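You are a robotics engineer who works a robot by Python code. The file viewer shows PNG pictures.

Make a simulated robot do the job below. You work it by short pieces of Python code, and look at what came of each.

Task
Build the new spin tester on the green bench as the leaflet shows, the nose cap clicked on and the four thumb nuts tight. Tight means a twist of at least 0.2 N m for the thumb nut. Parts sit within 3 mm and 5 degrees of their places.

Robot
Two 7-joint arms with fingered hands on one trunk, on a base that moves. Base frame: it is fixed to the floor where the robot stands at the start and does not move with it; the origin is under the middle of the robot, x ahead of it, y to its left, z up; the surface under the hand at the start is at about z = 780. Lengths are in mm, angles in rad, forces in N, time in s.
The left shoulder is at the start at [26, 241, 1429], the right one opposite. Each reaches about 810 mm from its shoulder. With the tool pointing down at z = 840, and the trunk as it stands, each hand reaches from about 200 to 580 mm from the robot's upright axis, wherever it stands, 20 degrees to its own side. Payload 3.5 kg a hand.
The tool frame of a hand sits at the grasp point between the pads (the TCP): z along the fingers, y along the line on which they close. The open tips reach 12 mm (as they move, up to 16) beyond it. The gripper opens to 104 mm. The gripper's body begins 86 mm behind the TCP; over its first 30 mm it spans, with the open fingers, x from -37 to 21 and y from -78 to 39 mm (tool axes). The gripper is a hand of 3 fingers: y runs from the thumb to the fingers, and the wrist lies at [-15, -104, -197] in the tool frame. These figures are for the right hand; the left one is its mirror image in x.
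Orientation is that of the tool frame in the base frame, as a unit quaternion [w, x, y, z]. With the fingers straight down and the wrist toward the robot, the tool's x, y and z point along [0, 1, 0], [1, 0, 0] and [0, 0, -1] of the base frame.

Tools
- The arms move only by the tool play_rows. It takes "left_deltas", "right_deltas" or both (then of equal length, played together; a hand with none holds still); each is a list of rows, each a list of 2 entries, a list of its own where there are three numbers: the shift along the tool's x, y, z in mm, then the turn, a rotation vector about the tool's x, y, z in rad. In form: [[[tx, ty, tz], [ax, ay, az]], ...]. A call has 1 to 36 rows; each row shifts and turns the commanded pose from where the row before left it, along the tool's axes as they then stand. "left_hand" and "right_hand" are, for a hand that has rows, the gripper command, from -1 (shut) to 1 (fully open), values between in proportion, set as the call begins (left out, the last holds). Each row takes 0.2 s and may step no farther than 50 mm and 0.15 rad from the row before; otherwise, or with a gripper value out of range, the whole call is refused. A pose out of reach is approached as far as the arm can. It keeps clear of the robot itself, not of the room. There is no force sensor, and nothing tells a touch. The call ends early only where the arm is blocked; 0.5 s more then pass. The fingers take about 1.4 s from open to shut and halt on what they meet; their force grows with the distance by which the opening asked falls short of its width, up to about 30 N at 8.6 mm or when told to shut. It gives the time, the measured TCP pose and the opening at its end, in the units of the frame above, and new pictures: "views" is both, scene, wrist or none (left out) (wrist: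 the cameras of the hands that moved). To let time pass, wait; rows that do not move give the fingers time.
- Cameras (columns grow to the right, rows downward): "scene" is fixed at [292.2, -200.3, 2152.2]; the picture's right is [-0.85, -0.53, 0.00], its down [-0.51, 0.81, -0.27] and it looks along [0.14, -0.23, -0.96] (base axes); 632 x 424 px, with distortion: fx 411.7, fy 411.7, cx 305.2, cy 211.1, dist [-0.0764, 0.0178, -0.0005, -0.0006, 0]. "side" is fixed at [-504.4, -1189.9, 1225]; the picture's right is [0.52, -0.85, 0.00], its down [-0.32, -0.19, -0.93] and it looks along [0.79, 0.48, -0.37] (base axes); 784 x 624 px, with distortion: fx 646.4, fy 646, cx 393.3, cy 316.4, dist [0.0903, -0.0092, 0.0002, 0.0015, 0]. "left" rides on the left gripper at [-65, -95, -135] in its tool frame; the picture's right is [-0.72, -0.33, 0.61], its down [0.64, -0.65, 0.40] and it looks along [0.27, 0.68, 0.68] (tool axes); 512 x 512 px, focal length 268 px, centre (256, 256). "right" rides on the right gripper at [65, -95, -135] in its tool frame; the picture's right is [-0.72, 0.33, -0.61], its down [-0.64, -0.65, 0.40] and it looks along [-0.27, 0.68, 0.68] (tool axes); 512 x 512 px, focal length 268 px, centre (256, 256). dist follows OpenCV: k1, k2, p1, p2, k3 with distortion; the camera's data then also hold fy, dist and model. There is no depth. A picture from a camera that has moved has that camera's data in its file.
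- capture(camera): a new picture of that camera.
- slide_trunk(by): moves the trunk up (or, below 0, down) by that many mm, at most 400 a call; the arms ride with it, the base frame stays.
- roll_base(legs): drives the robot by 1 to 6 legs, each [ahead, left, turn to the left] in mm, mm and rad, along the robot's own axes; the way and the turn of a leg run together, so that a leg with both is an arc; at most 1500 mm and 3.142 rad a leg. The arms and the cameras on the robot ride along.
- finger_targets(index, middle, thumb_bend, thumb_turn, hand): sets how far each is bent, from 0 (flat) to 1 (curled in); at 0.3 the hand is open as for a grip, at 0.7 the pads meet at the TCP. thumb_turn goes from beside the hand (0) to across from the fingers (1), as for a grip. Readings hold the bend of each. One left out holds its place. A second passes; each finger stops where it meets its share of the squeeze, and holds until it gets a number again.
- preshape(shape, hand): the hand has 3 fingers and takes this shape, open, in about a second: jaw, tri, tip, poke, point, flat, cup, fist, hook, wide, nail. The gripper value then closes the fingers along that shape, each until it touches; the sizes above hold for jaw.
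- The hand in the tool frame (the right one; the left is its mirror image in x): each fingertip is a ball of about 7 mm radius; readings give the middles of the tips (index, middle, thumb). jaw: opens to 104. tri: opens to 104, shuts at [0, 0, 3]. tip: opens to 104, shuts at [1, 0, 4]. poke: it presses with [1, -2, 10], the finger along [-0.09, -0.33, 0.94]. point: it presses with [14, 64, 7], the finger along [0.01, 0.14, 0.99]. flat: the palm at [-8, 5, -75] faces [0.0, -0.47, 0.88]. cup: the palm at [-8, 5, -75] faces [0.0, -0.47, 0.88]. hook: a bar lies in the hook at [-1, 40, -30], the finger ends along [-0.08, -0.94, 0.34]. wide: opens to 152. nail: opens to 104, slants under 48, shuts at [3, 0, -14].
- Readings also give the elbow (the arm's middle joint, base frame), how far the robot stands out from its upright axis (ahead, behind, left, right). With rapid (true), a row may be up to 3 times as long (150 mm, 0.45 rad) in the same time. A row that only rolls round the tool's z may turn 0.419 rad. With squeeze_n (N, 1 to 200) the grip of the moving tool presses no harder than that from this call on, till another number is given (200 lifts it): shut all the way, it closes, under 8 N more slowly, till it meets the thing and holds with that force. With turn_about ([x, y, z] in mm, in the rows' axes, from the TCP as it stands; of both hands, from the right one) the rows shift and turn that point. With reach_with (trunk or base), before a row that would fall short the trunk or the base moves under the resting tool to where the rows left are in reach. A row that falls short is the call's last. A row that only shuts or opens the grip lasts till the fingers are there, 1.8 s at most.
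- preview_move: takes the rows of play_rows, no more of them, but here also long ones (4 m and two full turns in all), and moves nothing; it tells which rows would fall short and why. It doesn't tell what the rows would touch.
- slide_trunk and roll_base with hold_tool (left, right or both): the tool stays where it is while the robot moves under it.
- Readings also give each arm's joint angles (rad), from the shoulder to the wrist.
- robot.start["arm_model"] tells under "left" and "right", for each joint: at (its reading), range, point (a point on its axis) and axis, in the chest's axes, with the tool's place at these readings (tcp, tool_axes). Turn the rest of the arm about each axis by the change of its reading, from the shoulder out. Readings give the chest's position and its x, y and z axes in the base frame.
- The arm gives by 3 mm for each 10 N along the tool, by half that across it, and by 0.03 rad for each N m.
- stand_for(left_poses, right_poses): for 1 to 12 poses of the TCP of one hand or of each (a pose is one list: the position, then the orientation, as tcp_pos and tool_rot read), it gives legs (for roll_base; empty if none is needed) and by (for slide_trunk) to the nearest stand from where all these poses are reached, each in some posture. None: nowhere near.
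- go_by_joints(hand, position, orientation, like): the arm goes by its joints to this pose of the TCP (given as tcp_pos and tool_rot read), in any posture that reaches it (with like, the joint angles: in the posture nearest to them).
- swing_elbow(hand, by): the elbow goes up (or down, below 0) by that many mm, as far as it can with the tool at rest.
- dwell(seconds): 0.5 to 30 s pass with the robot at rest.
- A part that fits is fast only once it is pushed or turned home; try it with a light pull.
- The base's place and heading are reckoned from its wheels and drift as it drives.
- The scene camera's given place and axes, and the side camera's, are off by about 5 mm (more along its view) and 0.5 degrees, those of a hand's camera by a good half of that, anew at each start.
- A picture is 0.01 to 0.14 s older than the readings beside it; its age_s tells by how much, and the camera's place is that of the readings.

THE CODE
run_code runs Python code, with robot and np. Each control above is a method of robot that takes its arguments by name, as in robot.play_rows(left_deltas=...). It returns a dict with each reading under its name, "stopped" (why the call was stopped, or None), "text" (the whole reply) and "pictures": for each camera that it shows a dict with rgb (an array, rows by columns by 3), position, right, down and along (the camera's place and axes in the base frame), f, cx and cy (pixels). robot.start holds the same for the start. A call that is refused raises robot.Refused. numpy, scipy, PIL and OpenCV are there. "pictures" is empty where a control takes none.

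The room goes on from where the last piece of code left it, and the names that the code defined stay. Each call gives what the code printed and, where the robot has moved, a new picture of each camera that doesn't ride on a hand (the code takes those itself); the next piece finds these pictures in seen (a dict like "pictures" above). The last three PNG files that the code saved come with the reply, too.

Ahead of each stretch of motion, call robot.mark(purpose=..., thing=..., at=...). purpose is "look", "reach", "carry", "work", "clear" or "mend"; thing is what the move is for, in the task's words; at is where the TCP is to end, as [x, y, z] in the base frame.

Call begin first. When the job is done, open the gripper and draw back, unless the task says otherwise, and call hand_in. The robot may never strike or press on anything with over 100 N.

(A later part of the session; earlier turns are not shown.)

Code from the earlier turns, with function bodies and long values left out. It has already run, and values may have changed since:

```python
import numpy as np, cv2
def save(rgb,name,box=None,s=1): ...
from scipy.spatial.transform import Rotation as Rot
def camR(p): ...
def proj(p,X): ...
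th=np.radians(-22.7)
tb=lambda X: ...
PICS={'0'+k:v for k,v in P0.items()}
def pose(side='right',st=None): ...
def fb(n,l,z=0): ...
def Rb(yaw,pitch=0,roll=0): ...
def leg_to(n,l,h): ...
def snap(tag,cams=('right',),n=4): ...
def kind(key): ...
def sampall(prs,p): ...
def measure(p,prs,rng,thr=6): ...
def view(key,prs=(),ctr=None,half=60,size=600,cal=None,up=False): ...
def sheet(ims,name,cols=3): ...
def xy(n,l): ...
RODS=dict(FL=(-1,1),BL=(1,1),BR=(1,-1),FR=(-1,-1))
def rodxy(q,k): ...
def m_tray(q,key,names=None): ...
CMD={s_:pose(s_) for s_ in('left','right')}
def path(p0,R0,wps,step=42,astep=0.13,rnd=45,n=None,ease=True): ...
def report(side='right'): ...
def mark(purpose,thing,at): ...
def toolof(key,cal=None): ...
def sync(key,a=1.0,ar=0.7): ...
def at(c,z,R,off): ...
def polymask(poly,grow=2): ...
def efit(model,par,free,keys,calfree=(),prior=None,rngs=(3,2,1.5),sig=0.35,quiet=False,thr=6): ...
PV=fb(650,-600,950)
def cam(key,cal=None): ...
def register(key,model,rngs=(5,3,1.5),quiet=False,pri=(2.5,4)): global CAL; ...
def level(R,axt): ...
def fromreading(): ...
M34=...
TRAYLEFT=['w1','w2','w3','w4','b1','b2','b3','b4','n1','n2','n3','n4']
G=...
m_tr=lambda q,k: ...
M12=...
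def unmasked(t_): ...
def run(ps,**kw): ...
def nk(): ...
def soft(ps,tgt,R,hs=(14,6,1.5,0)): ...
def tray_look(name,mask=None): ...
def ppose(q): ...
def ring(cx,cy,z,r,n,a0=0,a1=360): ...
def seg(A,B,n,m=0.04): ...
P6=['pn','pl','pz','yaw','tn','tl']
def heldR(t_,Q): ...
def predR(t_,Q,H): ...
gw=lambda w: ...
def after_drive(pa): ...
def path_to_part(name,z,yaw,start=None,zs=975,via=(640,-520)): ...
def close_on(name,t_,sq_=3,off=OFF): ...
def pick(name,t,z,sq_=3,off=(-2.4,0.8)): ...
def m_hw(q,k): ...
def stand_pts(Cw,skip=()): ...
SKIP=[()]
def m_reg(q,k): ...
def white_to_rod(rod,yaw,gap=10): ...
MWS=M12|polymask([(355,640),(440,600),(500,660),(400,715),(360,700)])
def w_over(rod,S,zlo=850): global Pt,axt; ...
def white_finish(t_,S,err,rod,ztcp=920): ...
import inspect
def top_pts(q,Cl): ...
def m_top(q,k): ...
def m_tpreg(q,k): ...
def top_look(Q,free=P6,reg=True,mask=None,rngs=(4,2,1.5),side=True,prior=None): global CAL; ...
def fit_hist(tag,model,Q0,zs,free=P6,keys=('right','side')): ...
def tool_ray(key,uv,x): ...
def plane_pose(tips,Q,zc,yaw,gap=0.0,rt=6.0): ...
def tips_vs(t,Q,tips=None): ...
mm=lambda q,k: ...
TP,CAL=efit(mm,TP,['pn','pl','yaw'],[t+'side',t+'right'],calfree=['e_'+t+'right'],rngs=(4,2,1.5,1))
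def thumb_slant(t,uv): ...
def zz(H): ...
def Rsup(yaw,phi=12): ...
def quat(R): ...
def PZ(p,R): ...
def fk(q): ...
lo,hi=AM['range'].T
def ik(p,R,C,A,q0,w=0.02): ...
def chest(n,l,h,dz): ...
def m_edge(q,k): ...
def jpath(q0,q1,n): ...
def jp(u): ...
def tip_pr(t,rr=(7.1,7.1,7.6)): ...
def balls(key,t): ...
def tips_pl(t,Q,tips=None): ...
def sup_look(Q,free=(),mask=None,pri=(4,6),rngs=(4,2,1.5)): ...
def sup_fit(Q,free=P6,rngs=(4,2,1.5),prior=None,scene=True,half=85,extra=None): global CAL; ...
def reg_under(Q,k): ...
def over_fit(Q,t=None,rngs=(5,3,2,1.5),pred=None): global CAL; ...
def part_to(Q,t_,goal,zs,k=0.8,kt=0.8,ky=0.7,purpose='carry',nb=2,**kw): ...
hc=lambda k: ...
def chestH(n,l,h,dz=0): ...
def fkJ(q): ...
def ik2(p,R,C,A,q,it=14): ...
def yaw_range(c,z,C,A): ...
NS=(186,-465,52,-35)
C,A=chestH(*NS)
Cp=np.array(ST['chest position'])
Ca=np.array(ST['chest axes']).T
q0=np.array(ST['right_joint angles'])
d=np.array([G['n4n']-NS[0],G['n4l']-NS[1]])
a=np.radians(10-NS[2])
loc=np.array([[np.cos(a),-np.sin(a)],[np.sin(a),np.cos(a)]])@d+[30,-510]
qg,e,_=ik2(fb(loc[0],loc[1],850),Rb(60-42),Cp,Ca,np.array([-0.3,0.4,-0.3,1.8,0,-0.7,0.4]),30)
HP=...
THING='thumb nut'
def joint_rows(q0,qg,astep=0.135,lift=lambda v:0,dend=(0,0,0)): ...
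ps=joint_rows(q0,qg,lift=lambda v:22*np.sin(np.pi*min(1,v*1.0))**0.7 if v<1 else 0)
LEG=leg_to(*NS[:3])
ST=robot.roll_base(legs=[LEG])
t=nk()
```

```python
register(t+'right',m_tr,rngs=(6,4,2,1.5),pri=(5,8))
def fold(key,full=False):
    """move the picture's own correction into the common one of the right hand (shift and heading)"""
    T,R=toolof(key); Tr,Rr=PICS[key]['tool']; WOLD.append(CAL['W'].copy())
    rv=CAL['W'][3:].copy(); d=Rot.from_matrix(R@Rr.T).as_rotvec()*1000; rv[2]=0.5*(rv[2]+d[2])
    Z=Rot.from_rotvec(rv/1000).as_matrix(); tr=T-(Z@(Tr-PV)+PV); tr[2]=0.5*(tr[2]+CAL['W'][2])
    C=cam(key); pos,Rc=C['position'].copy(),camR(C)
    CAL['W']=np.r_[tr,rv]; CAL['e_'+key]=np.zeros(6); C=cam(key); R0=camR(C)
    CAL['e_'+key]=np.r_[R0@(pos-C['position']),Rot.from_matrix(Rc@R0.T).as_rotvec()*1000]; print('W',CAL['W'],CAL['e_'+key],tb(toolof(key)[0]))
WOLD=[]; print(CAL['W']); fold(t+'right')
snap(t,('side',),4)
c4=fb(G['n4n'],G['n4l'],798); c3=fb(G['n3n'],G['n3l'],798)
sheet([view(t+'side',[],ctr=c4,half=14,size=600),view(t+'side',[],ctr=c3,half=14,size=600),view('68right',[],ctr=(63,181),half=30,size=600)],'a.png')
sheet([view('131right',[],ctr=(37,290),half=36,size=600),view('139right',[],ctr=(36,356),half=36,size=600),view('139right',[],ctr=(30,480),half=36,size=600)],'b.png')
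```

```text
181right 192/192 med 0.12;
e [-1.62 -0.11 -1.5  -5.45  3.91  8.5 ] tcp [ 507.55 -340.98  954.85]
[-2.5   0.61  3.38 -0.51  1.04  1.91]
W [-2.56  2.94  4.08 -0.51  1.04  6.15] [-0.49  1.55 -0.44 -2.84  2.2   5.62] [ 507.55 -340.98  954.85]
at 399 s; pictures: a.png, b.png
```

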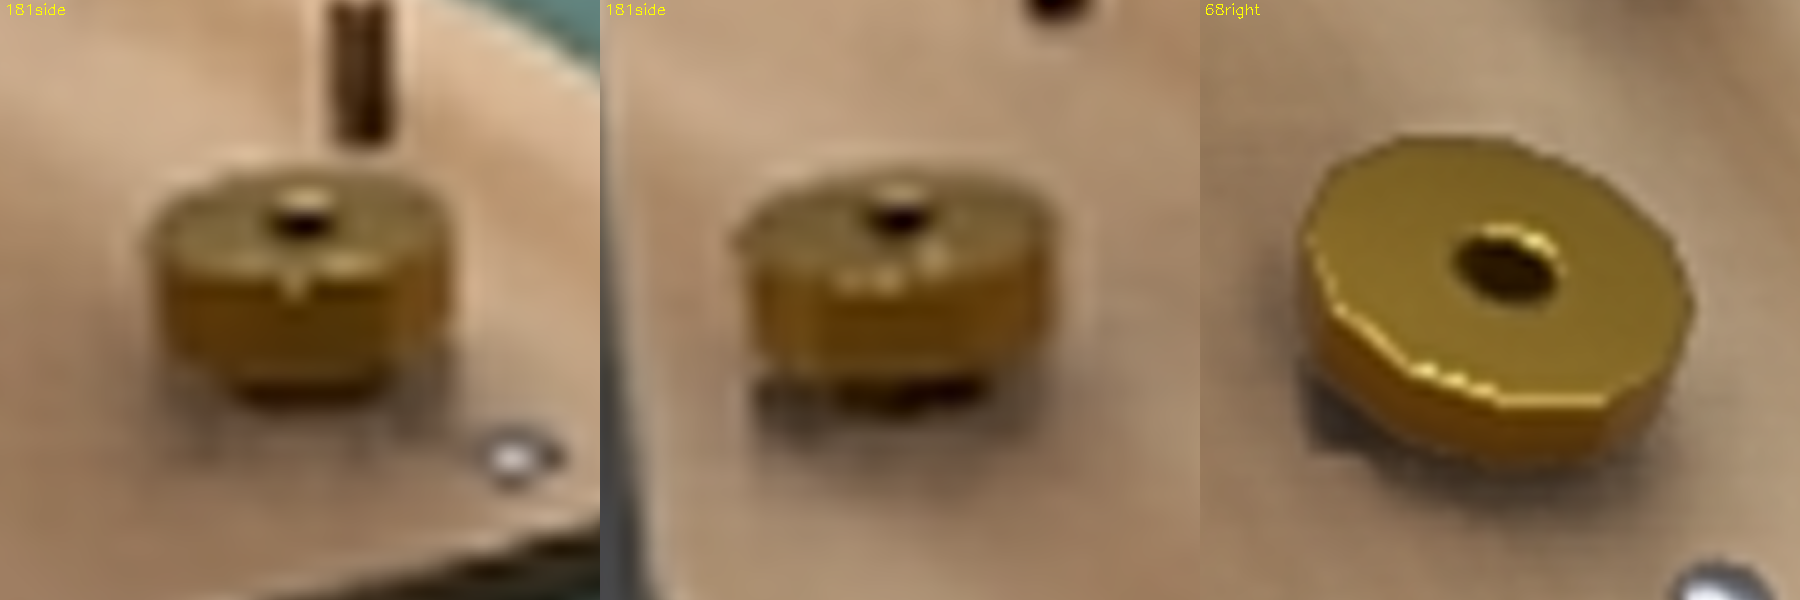

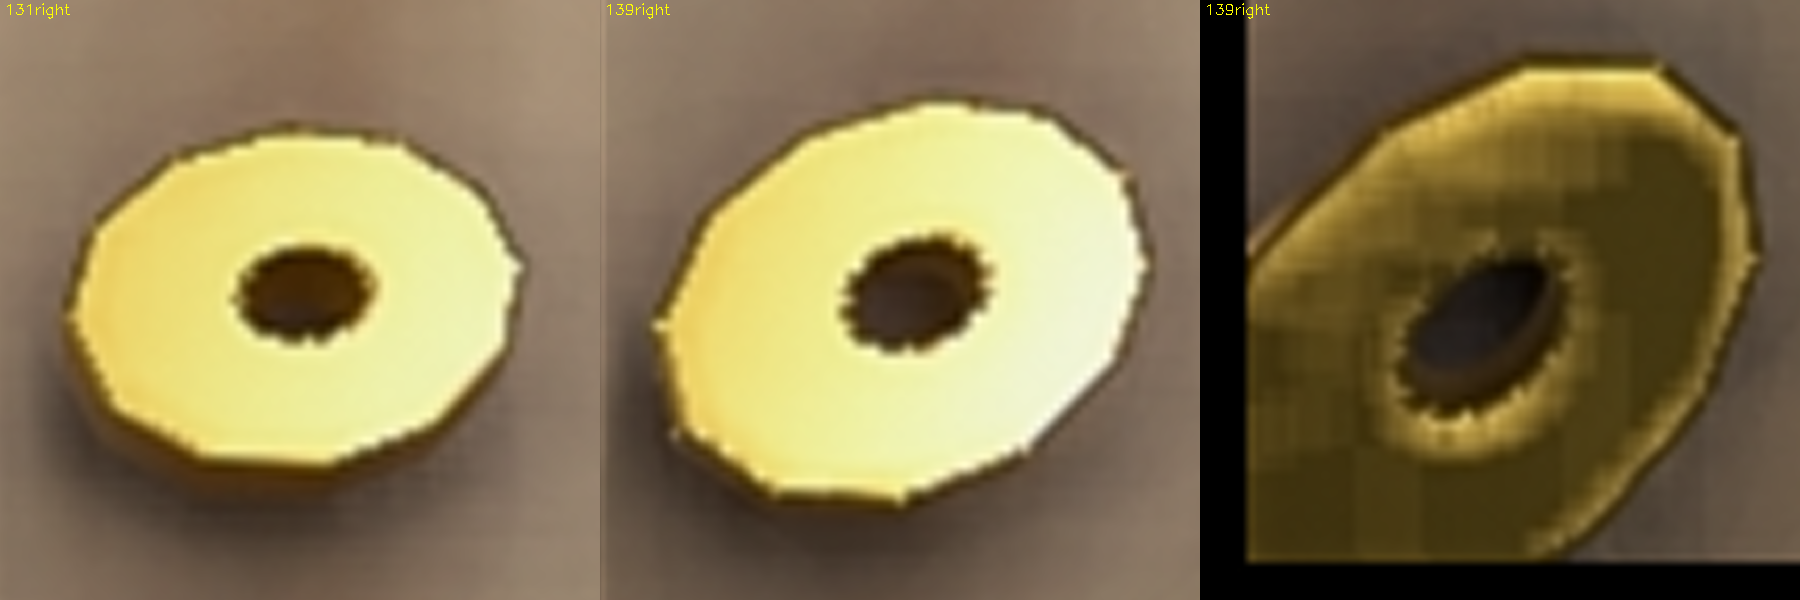

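```python
def rebase(Wold,Wnew,skip=()):
    for key in [k for k in PICS if kind(k)=='right' and k not in skip]:
        CAL['W']=Wold; C=cam(key); pos,Rc=C['position'].copy(),camR(C)
        CAL['W']=Wnew; CAL['e_'+key]=np.zeros(6); C=cam(key); R0=camR(C)
        CAL['e_'+key]=np.r_[R0@(pos-C['position']),Rot.from_matrix(Rc@R0.T).as_rotvec()*1000]
    CAL['W']=Wnew
rebase(WOLD[-1],CAL['W'].copy(),skip=(t+'right',))
_NC={}
def m_nut(q,k):
    P,R=ppose(q); Cl=R.T@(cam(k,q.get('_cal'))['position']-P)
    an=np.radians(np.arange(13)*30.); V=np.c_[q['Rn']*np.cos(an),q['Rn']*np.sin(an)]
    if k not in _NC: _NC[k]={}
    kk=q.get('id','')
    if kk not in _NC[k]:
        m=(V[:-1]+V[1:])/2; u=m/np.linalg.norm(m,axis=1,keepdims=True); f=((Cl[:2]-m)*u).sum(1)/np.linalg.norm(Cl-[0,0,9])
        _NC[k][kk]=(f>0.25,f>0)
    front,vis=_NC[k][kk]; o=[]
    n=4 if kind(k)=='right' else 2
    for i in range(12):
        o.append(seg([*V[i],q['H']],[*V[i+1],q['H']],n,0.15))
        if front[i]: o.append(seg([*V[i],q['hb']],[*V[i+1],q['hb']],n,0.15))
        if vis[i]!=vis[i-1]: o.append(seg([*V[i],q['hb']],[*V[i],q['H']],3,0.25))
    if kind(k)=='right' and q.get('bore',1): o.append(ring(0,0,q['H'],q['ri'],12))
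    X=np.concatenate([a for a,b in o]); T=np.concatenate([b for a,b in o])
    return [('p',X@R.T+P,T@R.T)]
def score(model,Q,k,rng=1.5,tol=0.5):
    p=cam(k); m,n,w=measure(p,model(Q,k),rng); e=((proj(p,sampall(model(Q,k),p)[0])-m)*n).sum(1); return (w*np.exp(-(e/tol)**2)).sum()
def nut_yaw(Q,keys,free,prior=None,yaws=(0,7.5,15,22.5),rngs=(2,1.5,1),quiet=False):
    best=None
    for y in yaws:
        for k in keys: _NC.pop(k,None)
        Qa,_=efit(m_nut,dict(Q,yaw=Q['yaw']+y),free,keys,rngs=rngs,prior=prior,quiet=True); s=sum(score(m_nut,Qa,k) for k in keys)
        if best is None or s>best[0]: best=(s,Qa)
    for k in keys: _NC.pop(k,None)
    return efit(m_nut,best[1],free,keys,rngs=(1.5,1),prior=prior,quiet=quiet)[0]
NUT=dict(pn=0,pl=0,pz=G['yz'],yaw=0,tn=0,tl=0,Rn=12.7,H=13.45,hb=4.6,ri=3.15)
NQ={}
for nm,keys in (('n1',['131right','139right','138right','181side']),('n4',['68right','181right','181side'])):
    NQ[nm]=nut_yaw(dict(NUT,pn=G[nm+'n'],pl=G[nm+'l']),keys,['pn','pl','yaw','Rn','H','hb','ri'])
sheet([view(k,m_nut(NQ[n],k),size=480) for n,k in (('n1','139right'),('n4','68right'),('n4','181side'),('n4','181right'))],'a.png')
```

```text
pn=443.91(0.04)  pl=-143.56(0.07)  yaw=5.06(0.94)  Rn=12.49(0.03)  H=13.31(0.28)  hb=4.66(0.43)  ri=3.55(0.06)
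    131right 69/70 med 0.18;    139right 63/66 med 0.29;    138right 66/66 med 0.17;    181side 39/40 med 0.19;
pn=511.43(0.11)  pl=-347.42(0.12)  yaw=2.75(1.64)  Rn=13.12(0.06)  H=13.46(0.23)  hb=4.91(0.35)  ri=3.24(0.12)
    68right 82/82 med 0.17;    181right 78/78 med 0.25;    181side 38/38 med 0.24;
at 399 s; pictures: a.png
```

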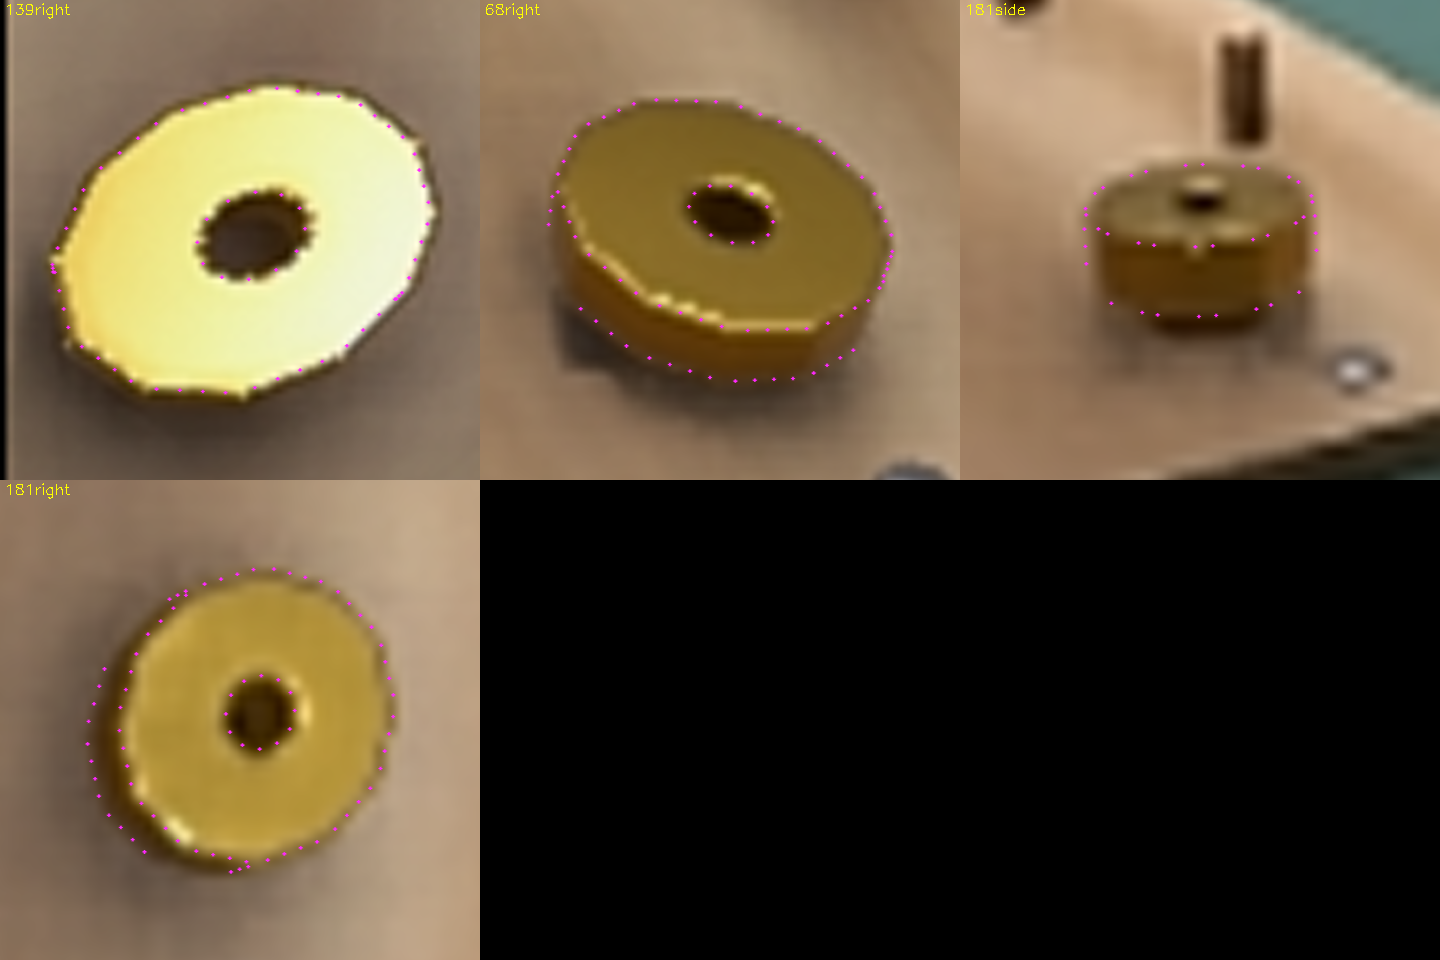

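```python
NUT=dict(NUT,Rn=12.9,H=13.4,hb=4.8,ri=3.25); OFFN=(-2.2,0.0)
sync(t+'right',1,1); p0,R0=CMD['right']; R=Rb(62); tgt=at(xy(G['n4n'],G['n4l']),822,R,OFFN)
ps=soft(path(p0,R0,[(tgt+[0,0,14],R)],step=42),tgt,R,(6,1.5,0)); mark('reach',THING,tgt); run(ps,grip=gw(38))
t=tray_look('n4')
```

```text
right t=402.0 at [ 513.57 -345.91  819.  ] yaw 61.3 meas-cmd [ 4.37  0.65 -3.  ] rot [  4.09   1.81 -12.9 ] w=38.8 q=[-0.37, 0.204, -0.246, 1.796, -0.017, -0.717, 0.178] chest z 1386.4 stopped=None

    182right 174/192 med 0.22;
e [-1.72  1.46  0.37 -5.33  0.97  3.27] tcp [ 508.49 -346.26  820.91]
part in tool [-2.97  0.08 -0.01] tilt [  -1.33    3.08 -999.99]
at 402 s; pictures: scene, side, a.png
```

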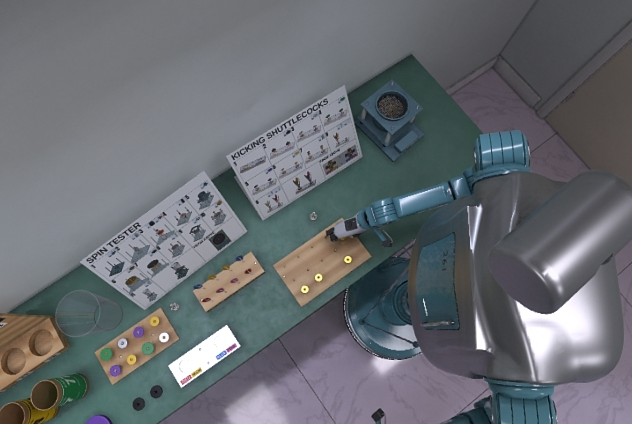

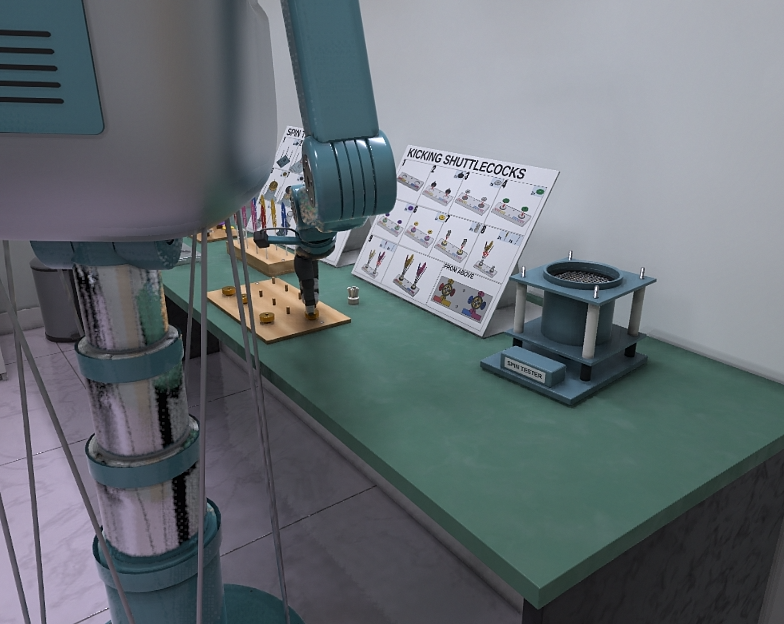

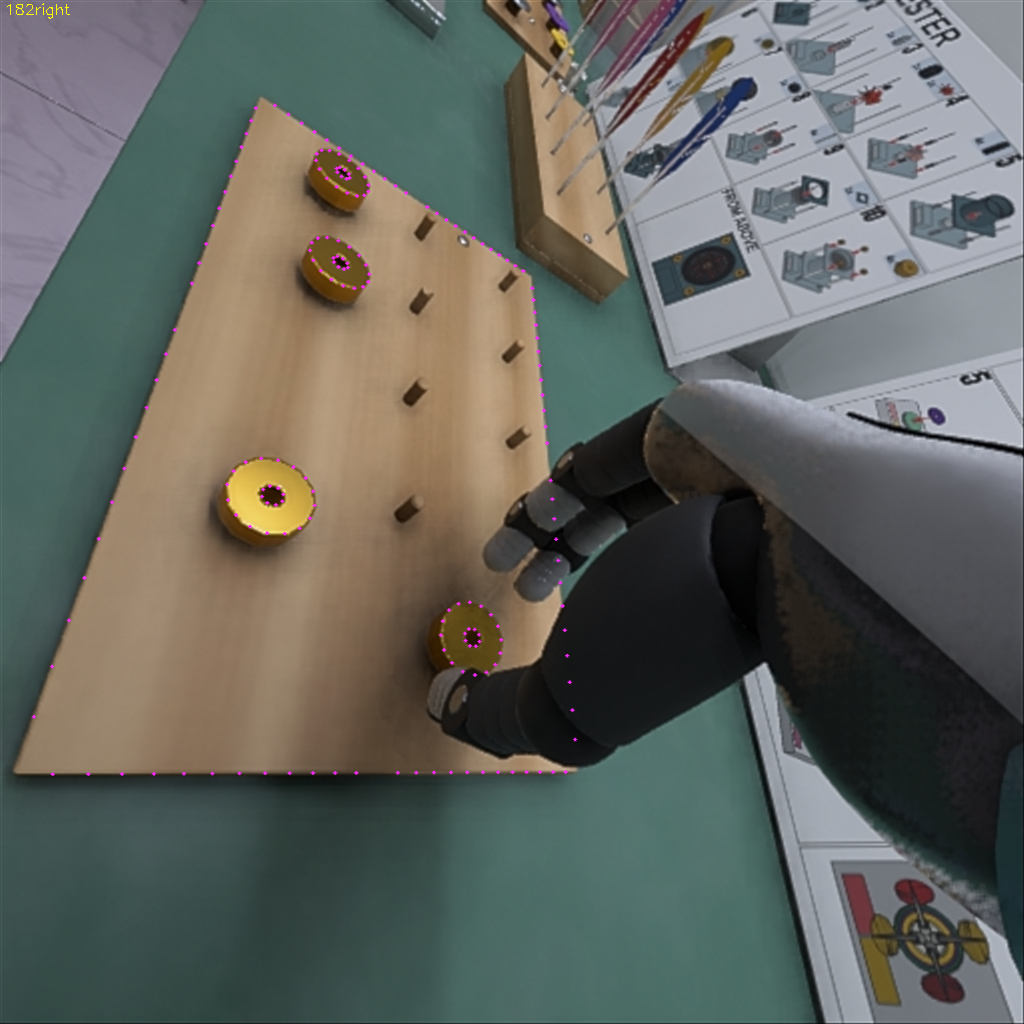

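```python
pick('n4',t,803.8,sq_=5,off=OFFN)
```

```text
183right 168/192 med 0.22;
e [ 0.31  2.51  0.85 -5.63  1.6   3.81] tcp [ 509.25 -347.16  803.1 ]
part in tool [-1.87  0.52 -0.  ] tilt [  -0.59    3.4  -999.99]
right t=404.7 at [ 514.43 -348.47  800.  ] yaw 61.3 meas-cmd [ 5.18 -1.31 -3.1 ] rot [  1.7    1.41 -10.87] w=20.6 q=[-0.349, 0.218, -0.271, 1.717, -0.031, -0.658, 0.215] chest z 1386.4 stopped=None
[[5.9, 15.6, 3.8], [-11.5, 13.9, 4.6], [-0.5, -20.3, 2.3]]
at 405 s; pictures: scene, side, a.png
```

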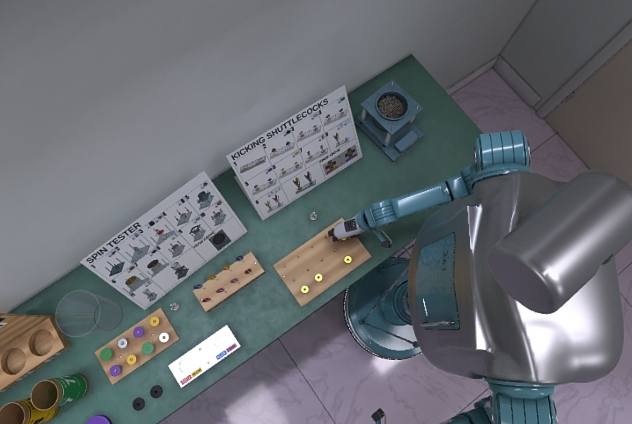

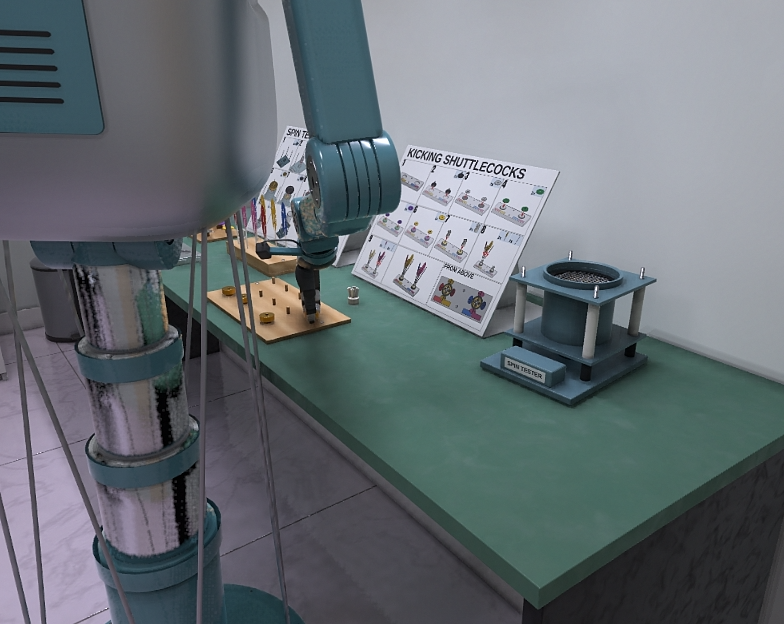

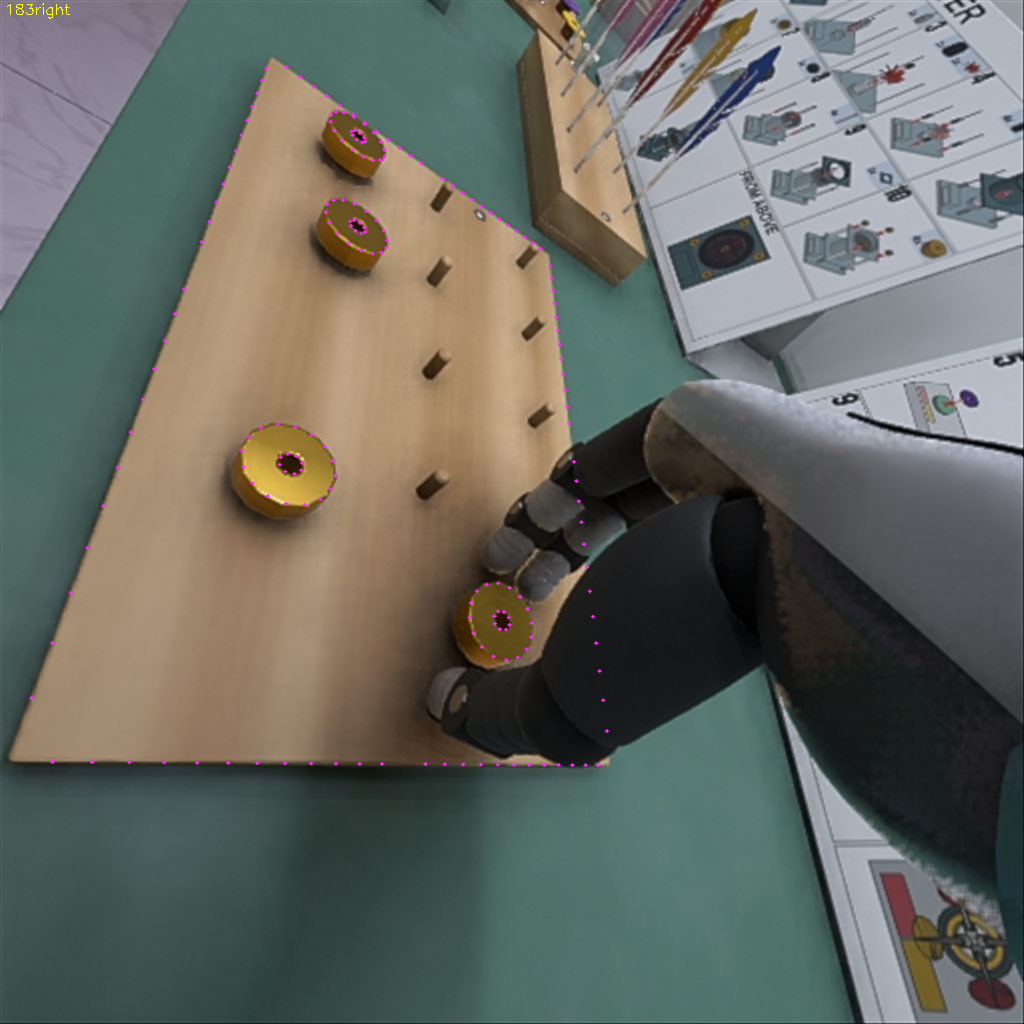

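```python
t=nk(); snap(t,('right',),4); PICS[t+'right']['mask']=M34|M12
TRAYLEFT.remove('n4'); register(t+'right',m_tr,rngs=(4,2,1.5))
N=dict(NUT,pn=G['n4n'],pl=G['n4l'],yaw=3)
save(view(t+'right',m_nut(N,t+'right'),ctr=(248,310),half=50,size=1000),'a.png')
```

```text
184right 150/168 med 0.21;
e [ 0.39  2.46  0.69 -5.05  1.85  3.72] tcp [ 509.27 -347.64  803.27]
at 405 s; pictures: a.png
```

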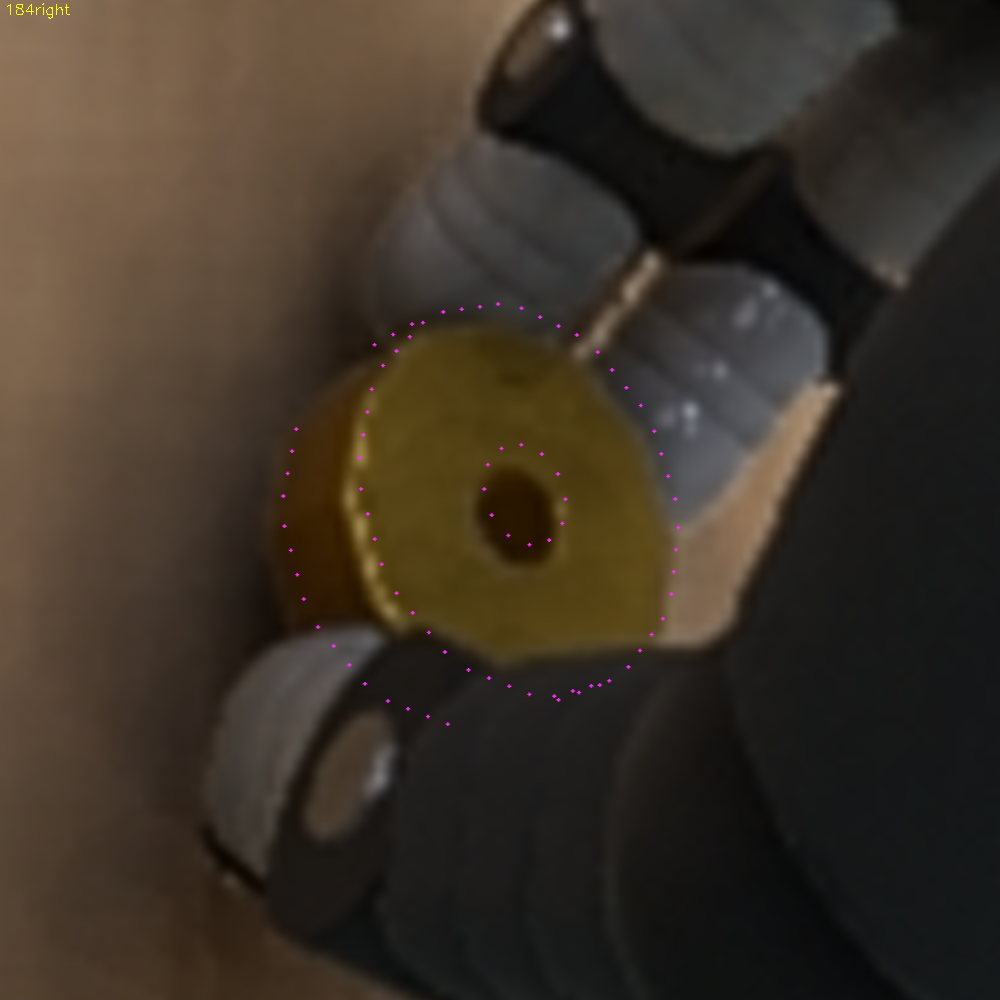

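```python
MN=polymask([(2*(198+x/10),2*(260+y/10)) for x,y in ((150,800),(200,690),(280,622),(420,620),(500,648),(710,632),(760,500),(1000,150),(1000,1000),(150,1000))],1)
def nutkey(t_,mask=None):
    k=unmasked(t_); PICS[k]['mask']=MN if mask is None else mask; return k
def nut_grip(t,nm):
    global HN
    k=nutkey(t); N=dict(NUT,pn=G[nm+'n'],pl=G[nm+'l'],yaw=0)
    N,_=efit(m_nut,N,['pn','pl'],[k],rngs=(5,3,2),quiet=True,thr=2.5)
    N=nut_yaw(N,[k],['pn','pl','yaw','pz','tn','tl'],prior=dict(pz=(G['yz'],.3),tn=(0,15),tl=(0,15)))
    HN=heldR(t,N); print('in tool',HN[0],HN[1][:,2]*1000); save(view(k,m_nut(N,k),ctr=(248,310),half=35,size=700),'a.png'); return N
N=nut_grip(t,'n4')
```

```text
pn=510.31(0.29)  pl=-349.12(0.23)  yaw=4.58(3.05)  pz=790.86(0.29)  tn=-6.84(10.40)  tl=0.28(13.17)
    u184right 54/82 med 0.28;
in tool [-1.64 -0.83 12.4 ] [   8.38   -1.35 -999.96]
at 405 s; pictures: a.png
```

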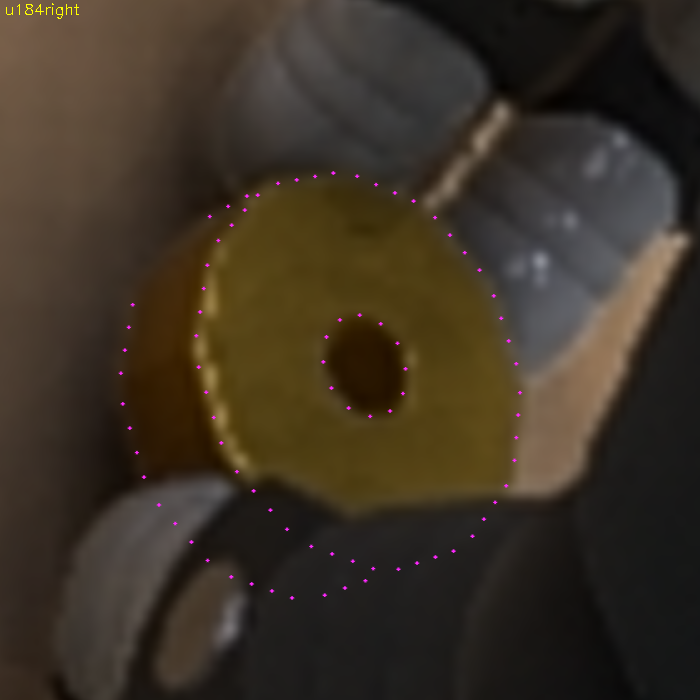

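```python
def nut_pose(rod,z,yaw,H=None,lev=False):
    H=H or HN; R=Rb(yaw)
    if lev: R=level(R,H[1][:,2])
    return np.r_[rodxy(G,rod),z]-R@H[0],R
def nut_to_rod(rod,yaw,gap=9,via=(615,-590)):
    p0,R0=CMD['right']; tgt,R=nut_pose(rod,G['rz']+gap,yaw); y0=np.degrees(np.arctan2(R0[1,1],R0[0,1])-th)
    ps0=[(p0+[0,0,h],R0) for h in(3,9,19)]
    w=[(np.r_[(p0+fb(10,-25))[:2],885],None),(fb(*via,985),Rb(y0+(yaw-y0)*0.55)),(np.r_[tgt[:2],tgt[2]+20],R),(tgt+[0,0,15],R)]
    ps=ps0+soft(path(*ps0[-1],w,step=42,rnd=35),tgt,R,(8,3.5,1,0))
    print(len(ps),'lowest near stand',min(p[2] for p,_ in ps if np.linalg.norm(p[:2]-xy(G['sn'],G['sl']))<150))
    mark('carry',THING,tgt); SKIP[0]=(rod,); return run(ps)
sync(t+'right',1,0.7); nut_to_rod('FR',120)
t=nk(); snap(t,('right','side'),4); PICS[t+'right']['mask']=MWS|M34
register(t+'right',m_reg,rngs=(5,3,2,1.5),pri=(3,5))
N=predR(t,N,HN); print({k:round(float(N[k]),1) for k in P6}); c=ppose(N)[0]
sheet([view(t+'right',m_reg(G,t+'right')+m_nut(N,t+'right'),ctr=(256,256),half=200,size=900),view(t+'side',m_reg(G,t+'side')+m_nut(N,t+'side'),ctr=c,half=40,size=900)],'a.png')
```

```text
22 lowest near stand 959.1675340599129
right t=409.7 at [ 703.89 -792.34  956.7 ] yaw 119.4 meas-cmd [ 2.14 -1.32 -2.47] rot [ -2.68   0.9  -11.31] w=17.1 q=[-0.759, 0.869, 0.831, 1.056, 1.712, -1.658, -2.218] chest z 1387.8 stopped=None

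    185right 163/307 med 0.37;
e [ 1.04  3.71 -0.09 -7.33  0.03  7.58] tcp [ 704.71 -789.96  960.83]
{'pn': 706.5, 'pl': -789.9, 'pz': 948.4, 'yaw': 63.0, 'tn': -3.4, 'tl': -5.0}
at 410 s; pictures: scene, side, a.png
```

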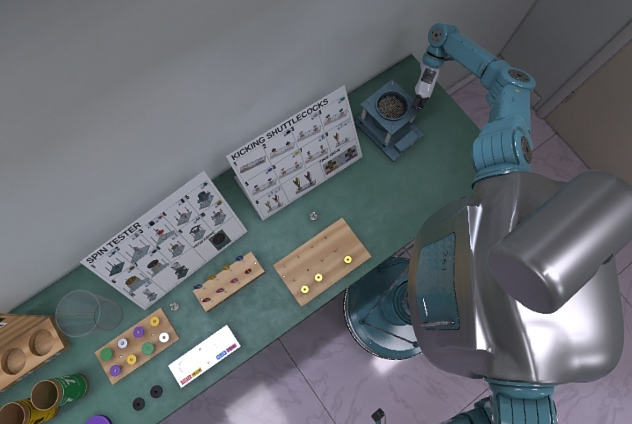

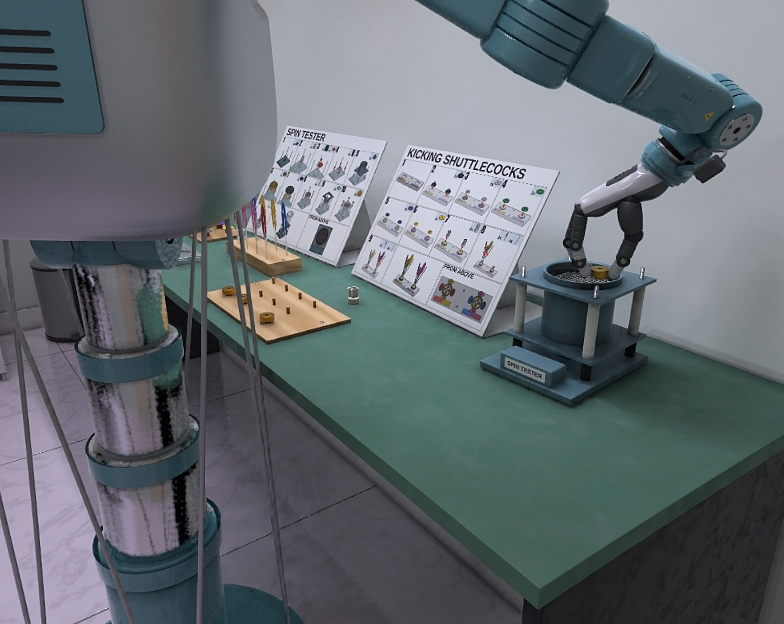

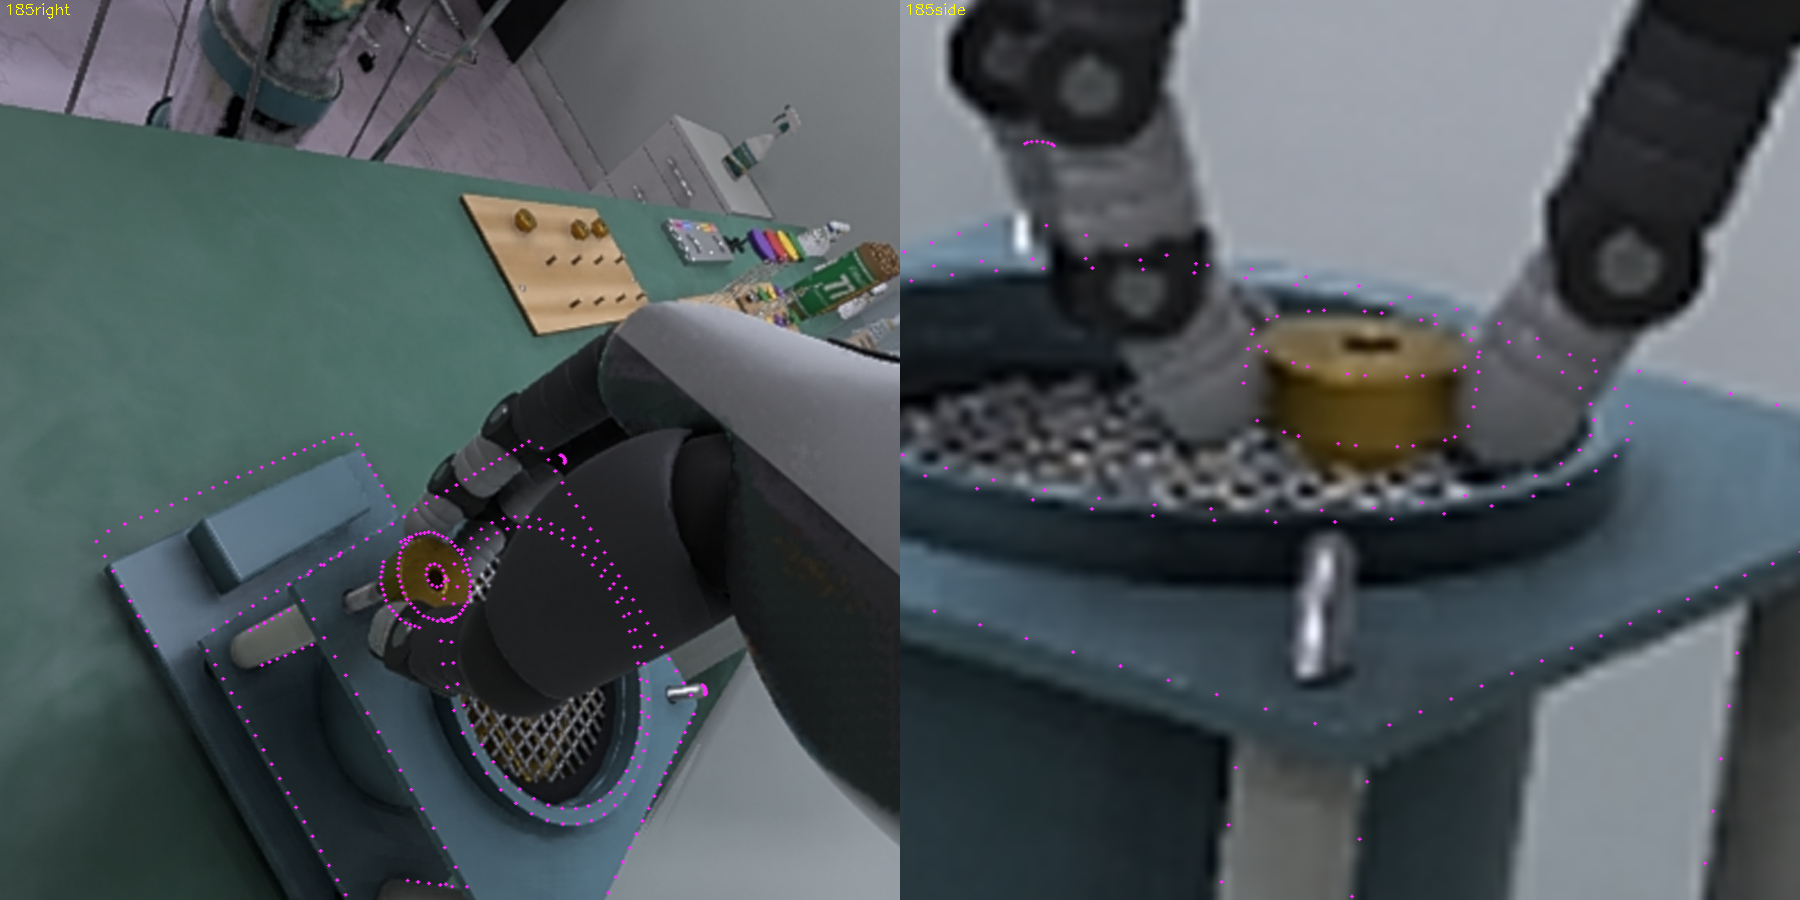

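```python
import inspect
print(t, [k for k in PICS if k.startswith(t)])
k=nutkey(t)
N=predR(t,N,HN); print({a:round(float(b),2) for a,b in N.items()})
N1=nut_yaw(N,[k,t+'side'],['pn','pl','pz','yaw'],prior=dict(pz=(N['pz'],1.0)),yaws=(0,))
a=view(k,m_nut(N1,k),ctr=(248,310),half=45,size=700)
u=proj(cam(t+'side'),fb(N1['pn'],N1['pl'],N1['pz']))[0]
b=view(t+'side',m_nut(N1,t+'side'),ctr=tuple(u),half=25,size=700)
c=view(t+'side',(),ctr=tuple(u),half=25,size=700)
d=view(k,(),ctr=(248,310),half=45,size=700)
sheet([a,d,b,c],'a.png',2)
save(PICS[t+'right']['rgb'],'b.png',s=2)
print(rodxy(G,'FR'),tb(np.r_[rodxy(G,'FR'),0]))
```

```text
185 ['185right', '185side']
{'pn': 706.5, 'pl': -789.85, 'pz': 948.42, 'yaw': 63.03, 'tn': -3.35, 'tl': -5.0, 'Rn': 12.9, 'H': 13.4, 'hb': 4.8, 'ri': 3.25}
pn=707.90(0.10)  pl=-789.72(0.21)  pz=947.59(0.21)  yaw=60.74(2.79)
    u185right 51/82 med 0.23;    185side 36/40 med 0.39;
[  343.87 -1001.18] [ 703.59 -790.92    0.  ]
at 410 s; pictures: a.png, b.png
```

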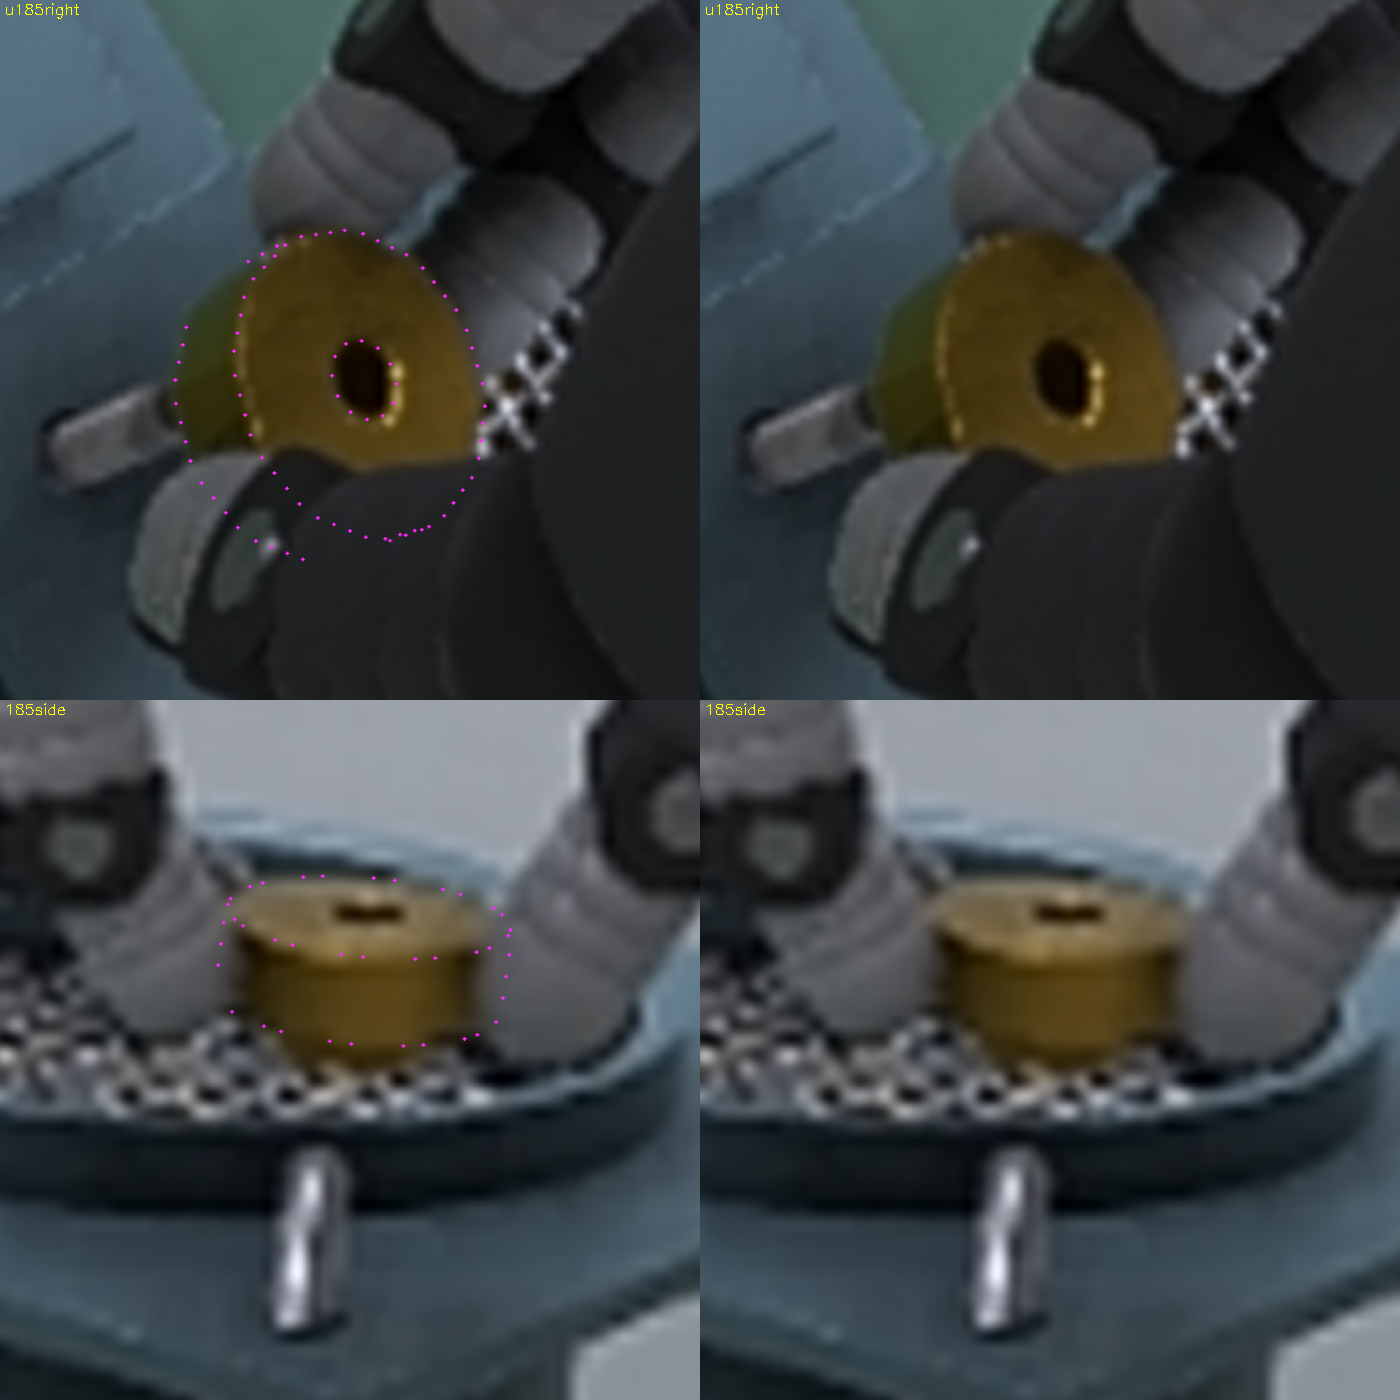

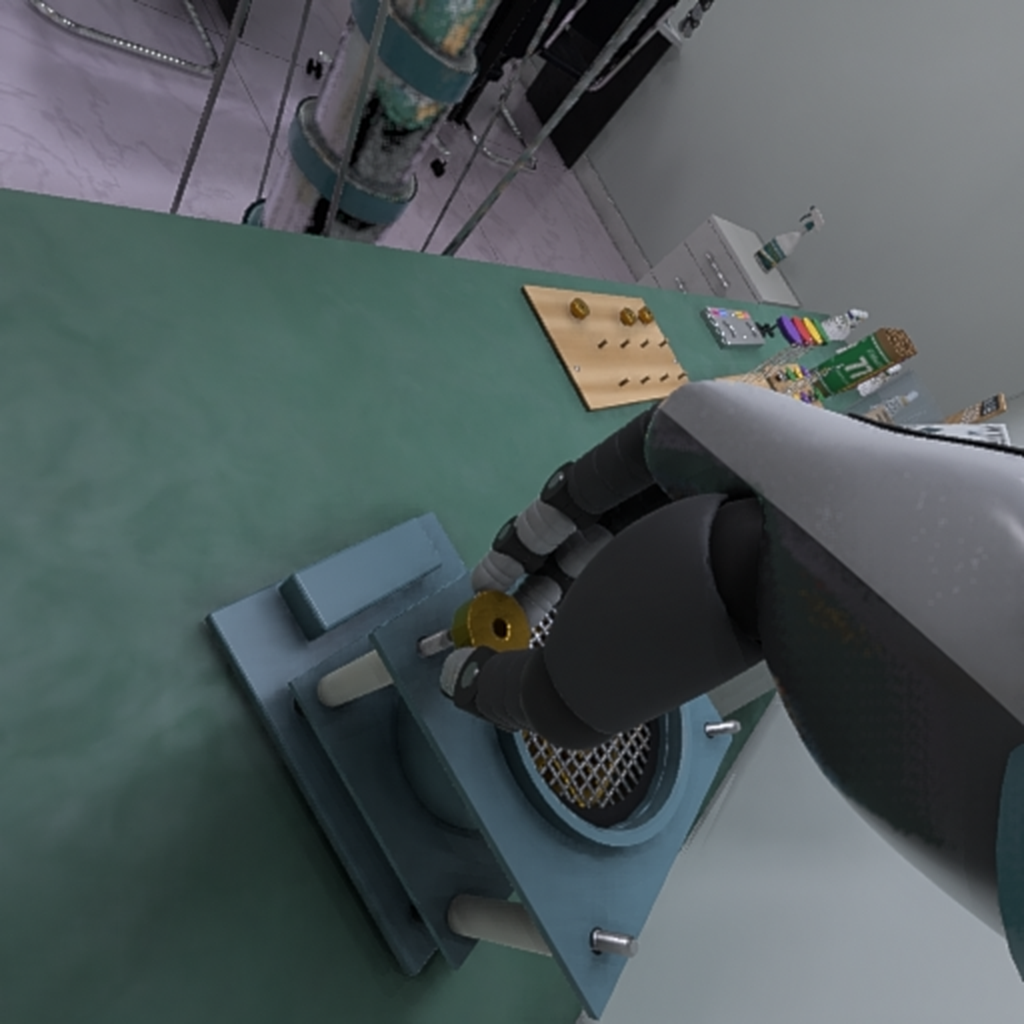

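```python
def m_rod(q,k):
    c=cam(k,q.get('_cal'))['position']; P=fb(q['pn'],q['pl'],0); d=(c-P)[:2]; d/=np.linalg.norm(d); s=np.array([-d[1],d[0],0])
    zs=np.linspace(q['z0'],q['z1'],8); X=np.array([P+sg*q['r']*s+[0,0,z] for sg in(-1,1) for z in zs])
    return [('p',X,np.tile([0,0,1.],(len(X),1)))]
rb=tb(np.r_[rodxy(G,'FR'),0])
Rq=dict(pn=rb[0],pl=rb[1],r=2.6,z0=924,z1=934)
Rq1,_=efit(m_rod,Rq,['pn','pl','r'],[k,t+'side'],rngs=(2,1.5,1),thr=3)
a=view(k,m_rod(Rq1,k),ctr=(230,318),half=25,size=700)
b=view(t+'side',m_rod(Rq1,t+'side'),ctr=tuple(u+[0,8]),half=25,size=700)
sheet([a,b],'a.png',2)
print(tb(cam(k)['position']),tb(cam(t+'side')['position']))
```

```text
pn=703.44(0.12)  pl=-791.90(0.30)  r=2.97(0.10)
    u185right 15/16 med 0.06;    185side 16/16 med 0.29;
[ 697.25 -901.94 1092.99] [   -7.63 -1293.8   1227.43]
at 410 s; pictures: a.png
```

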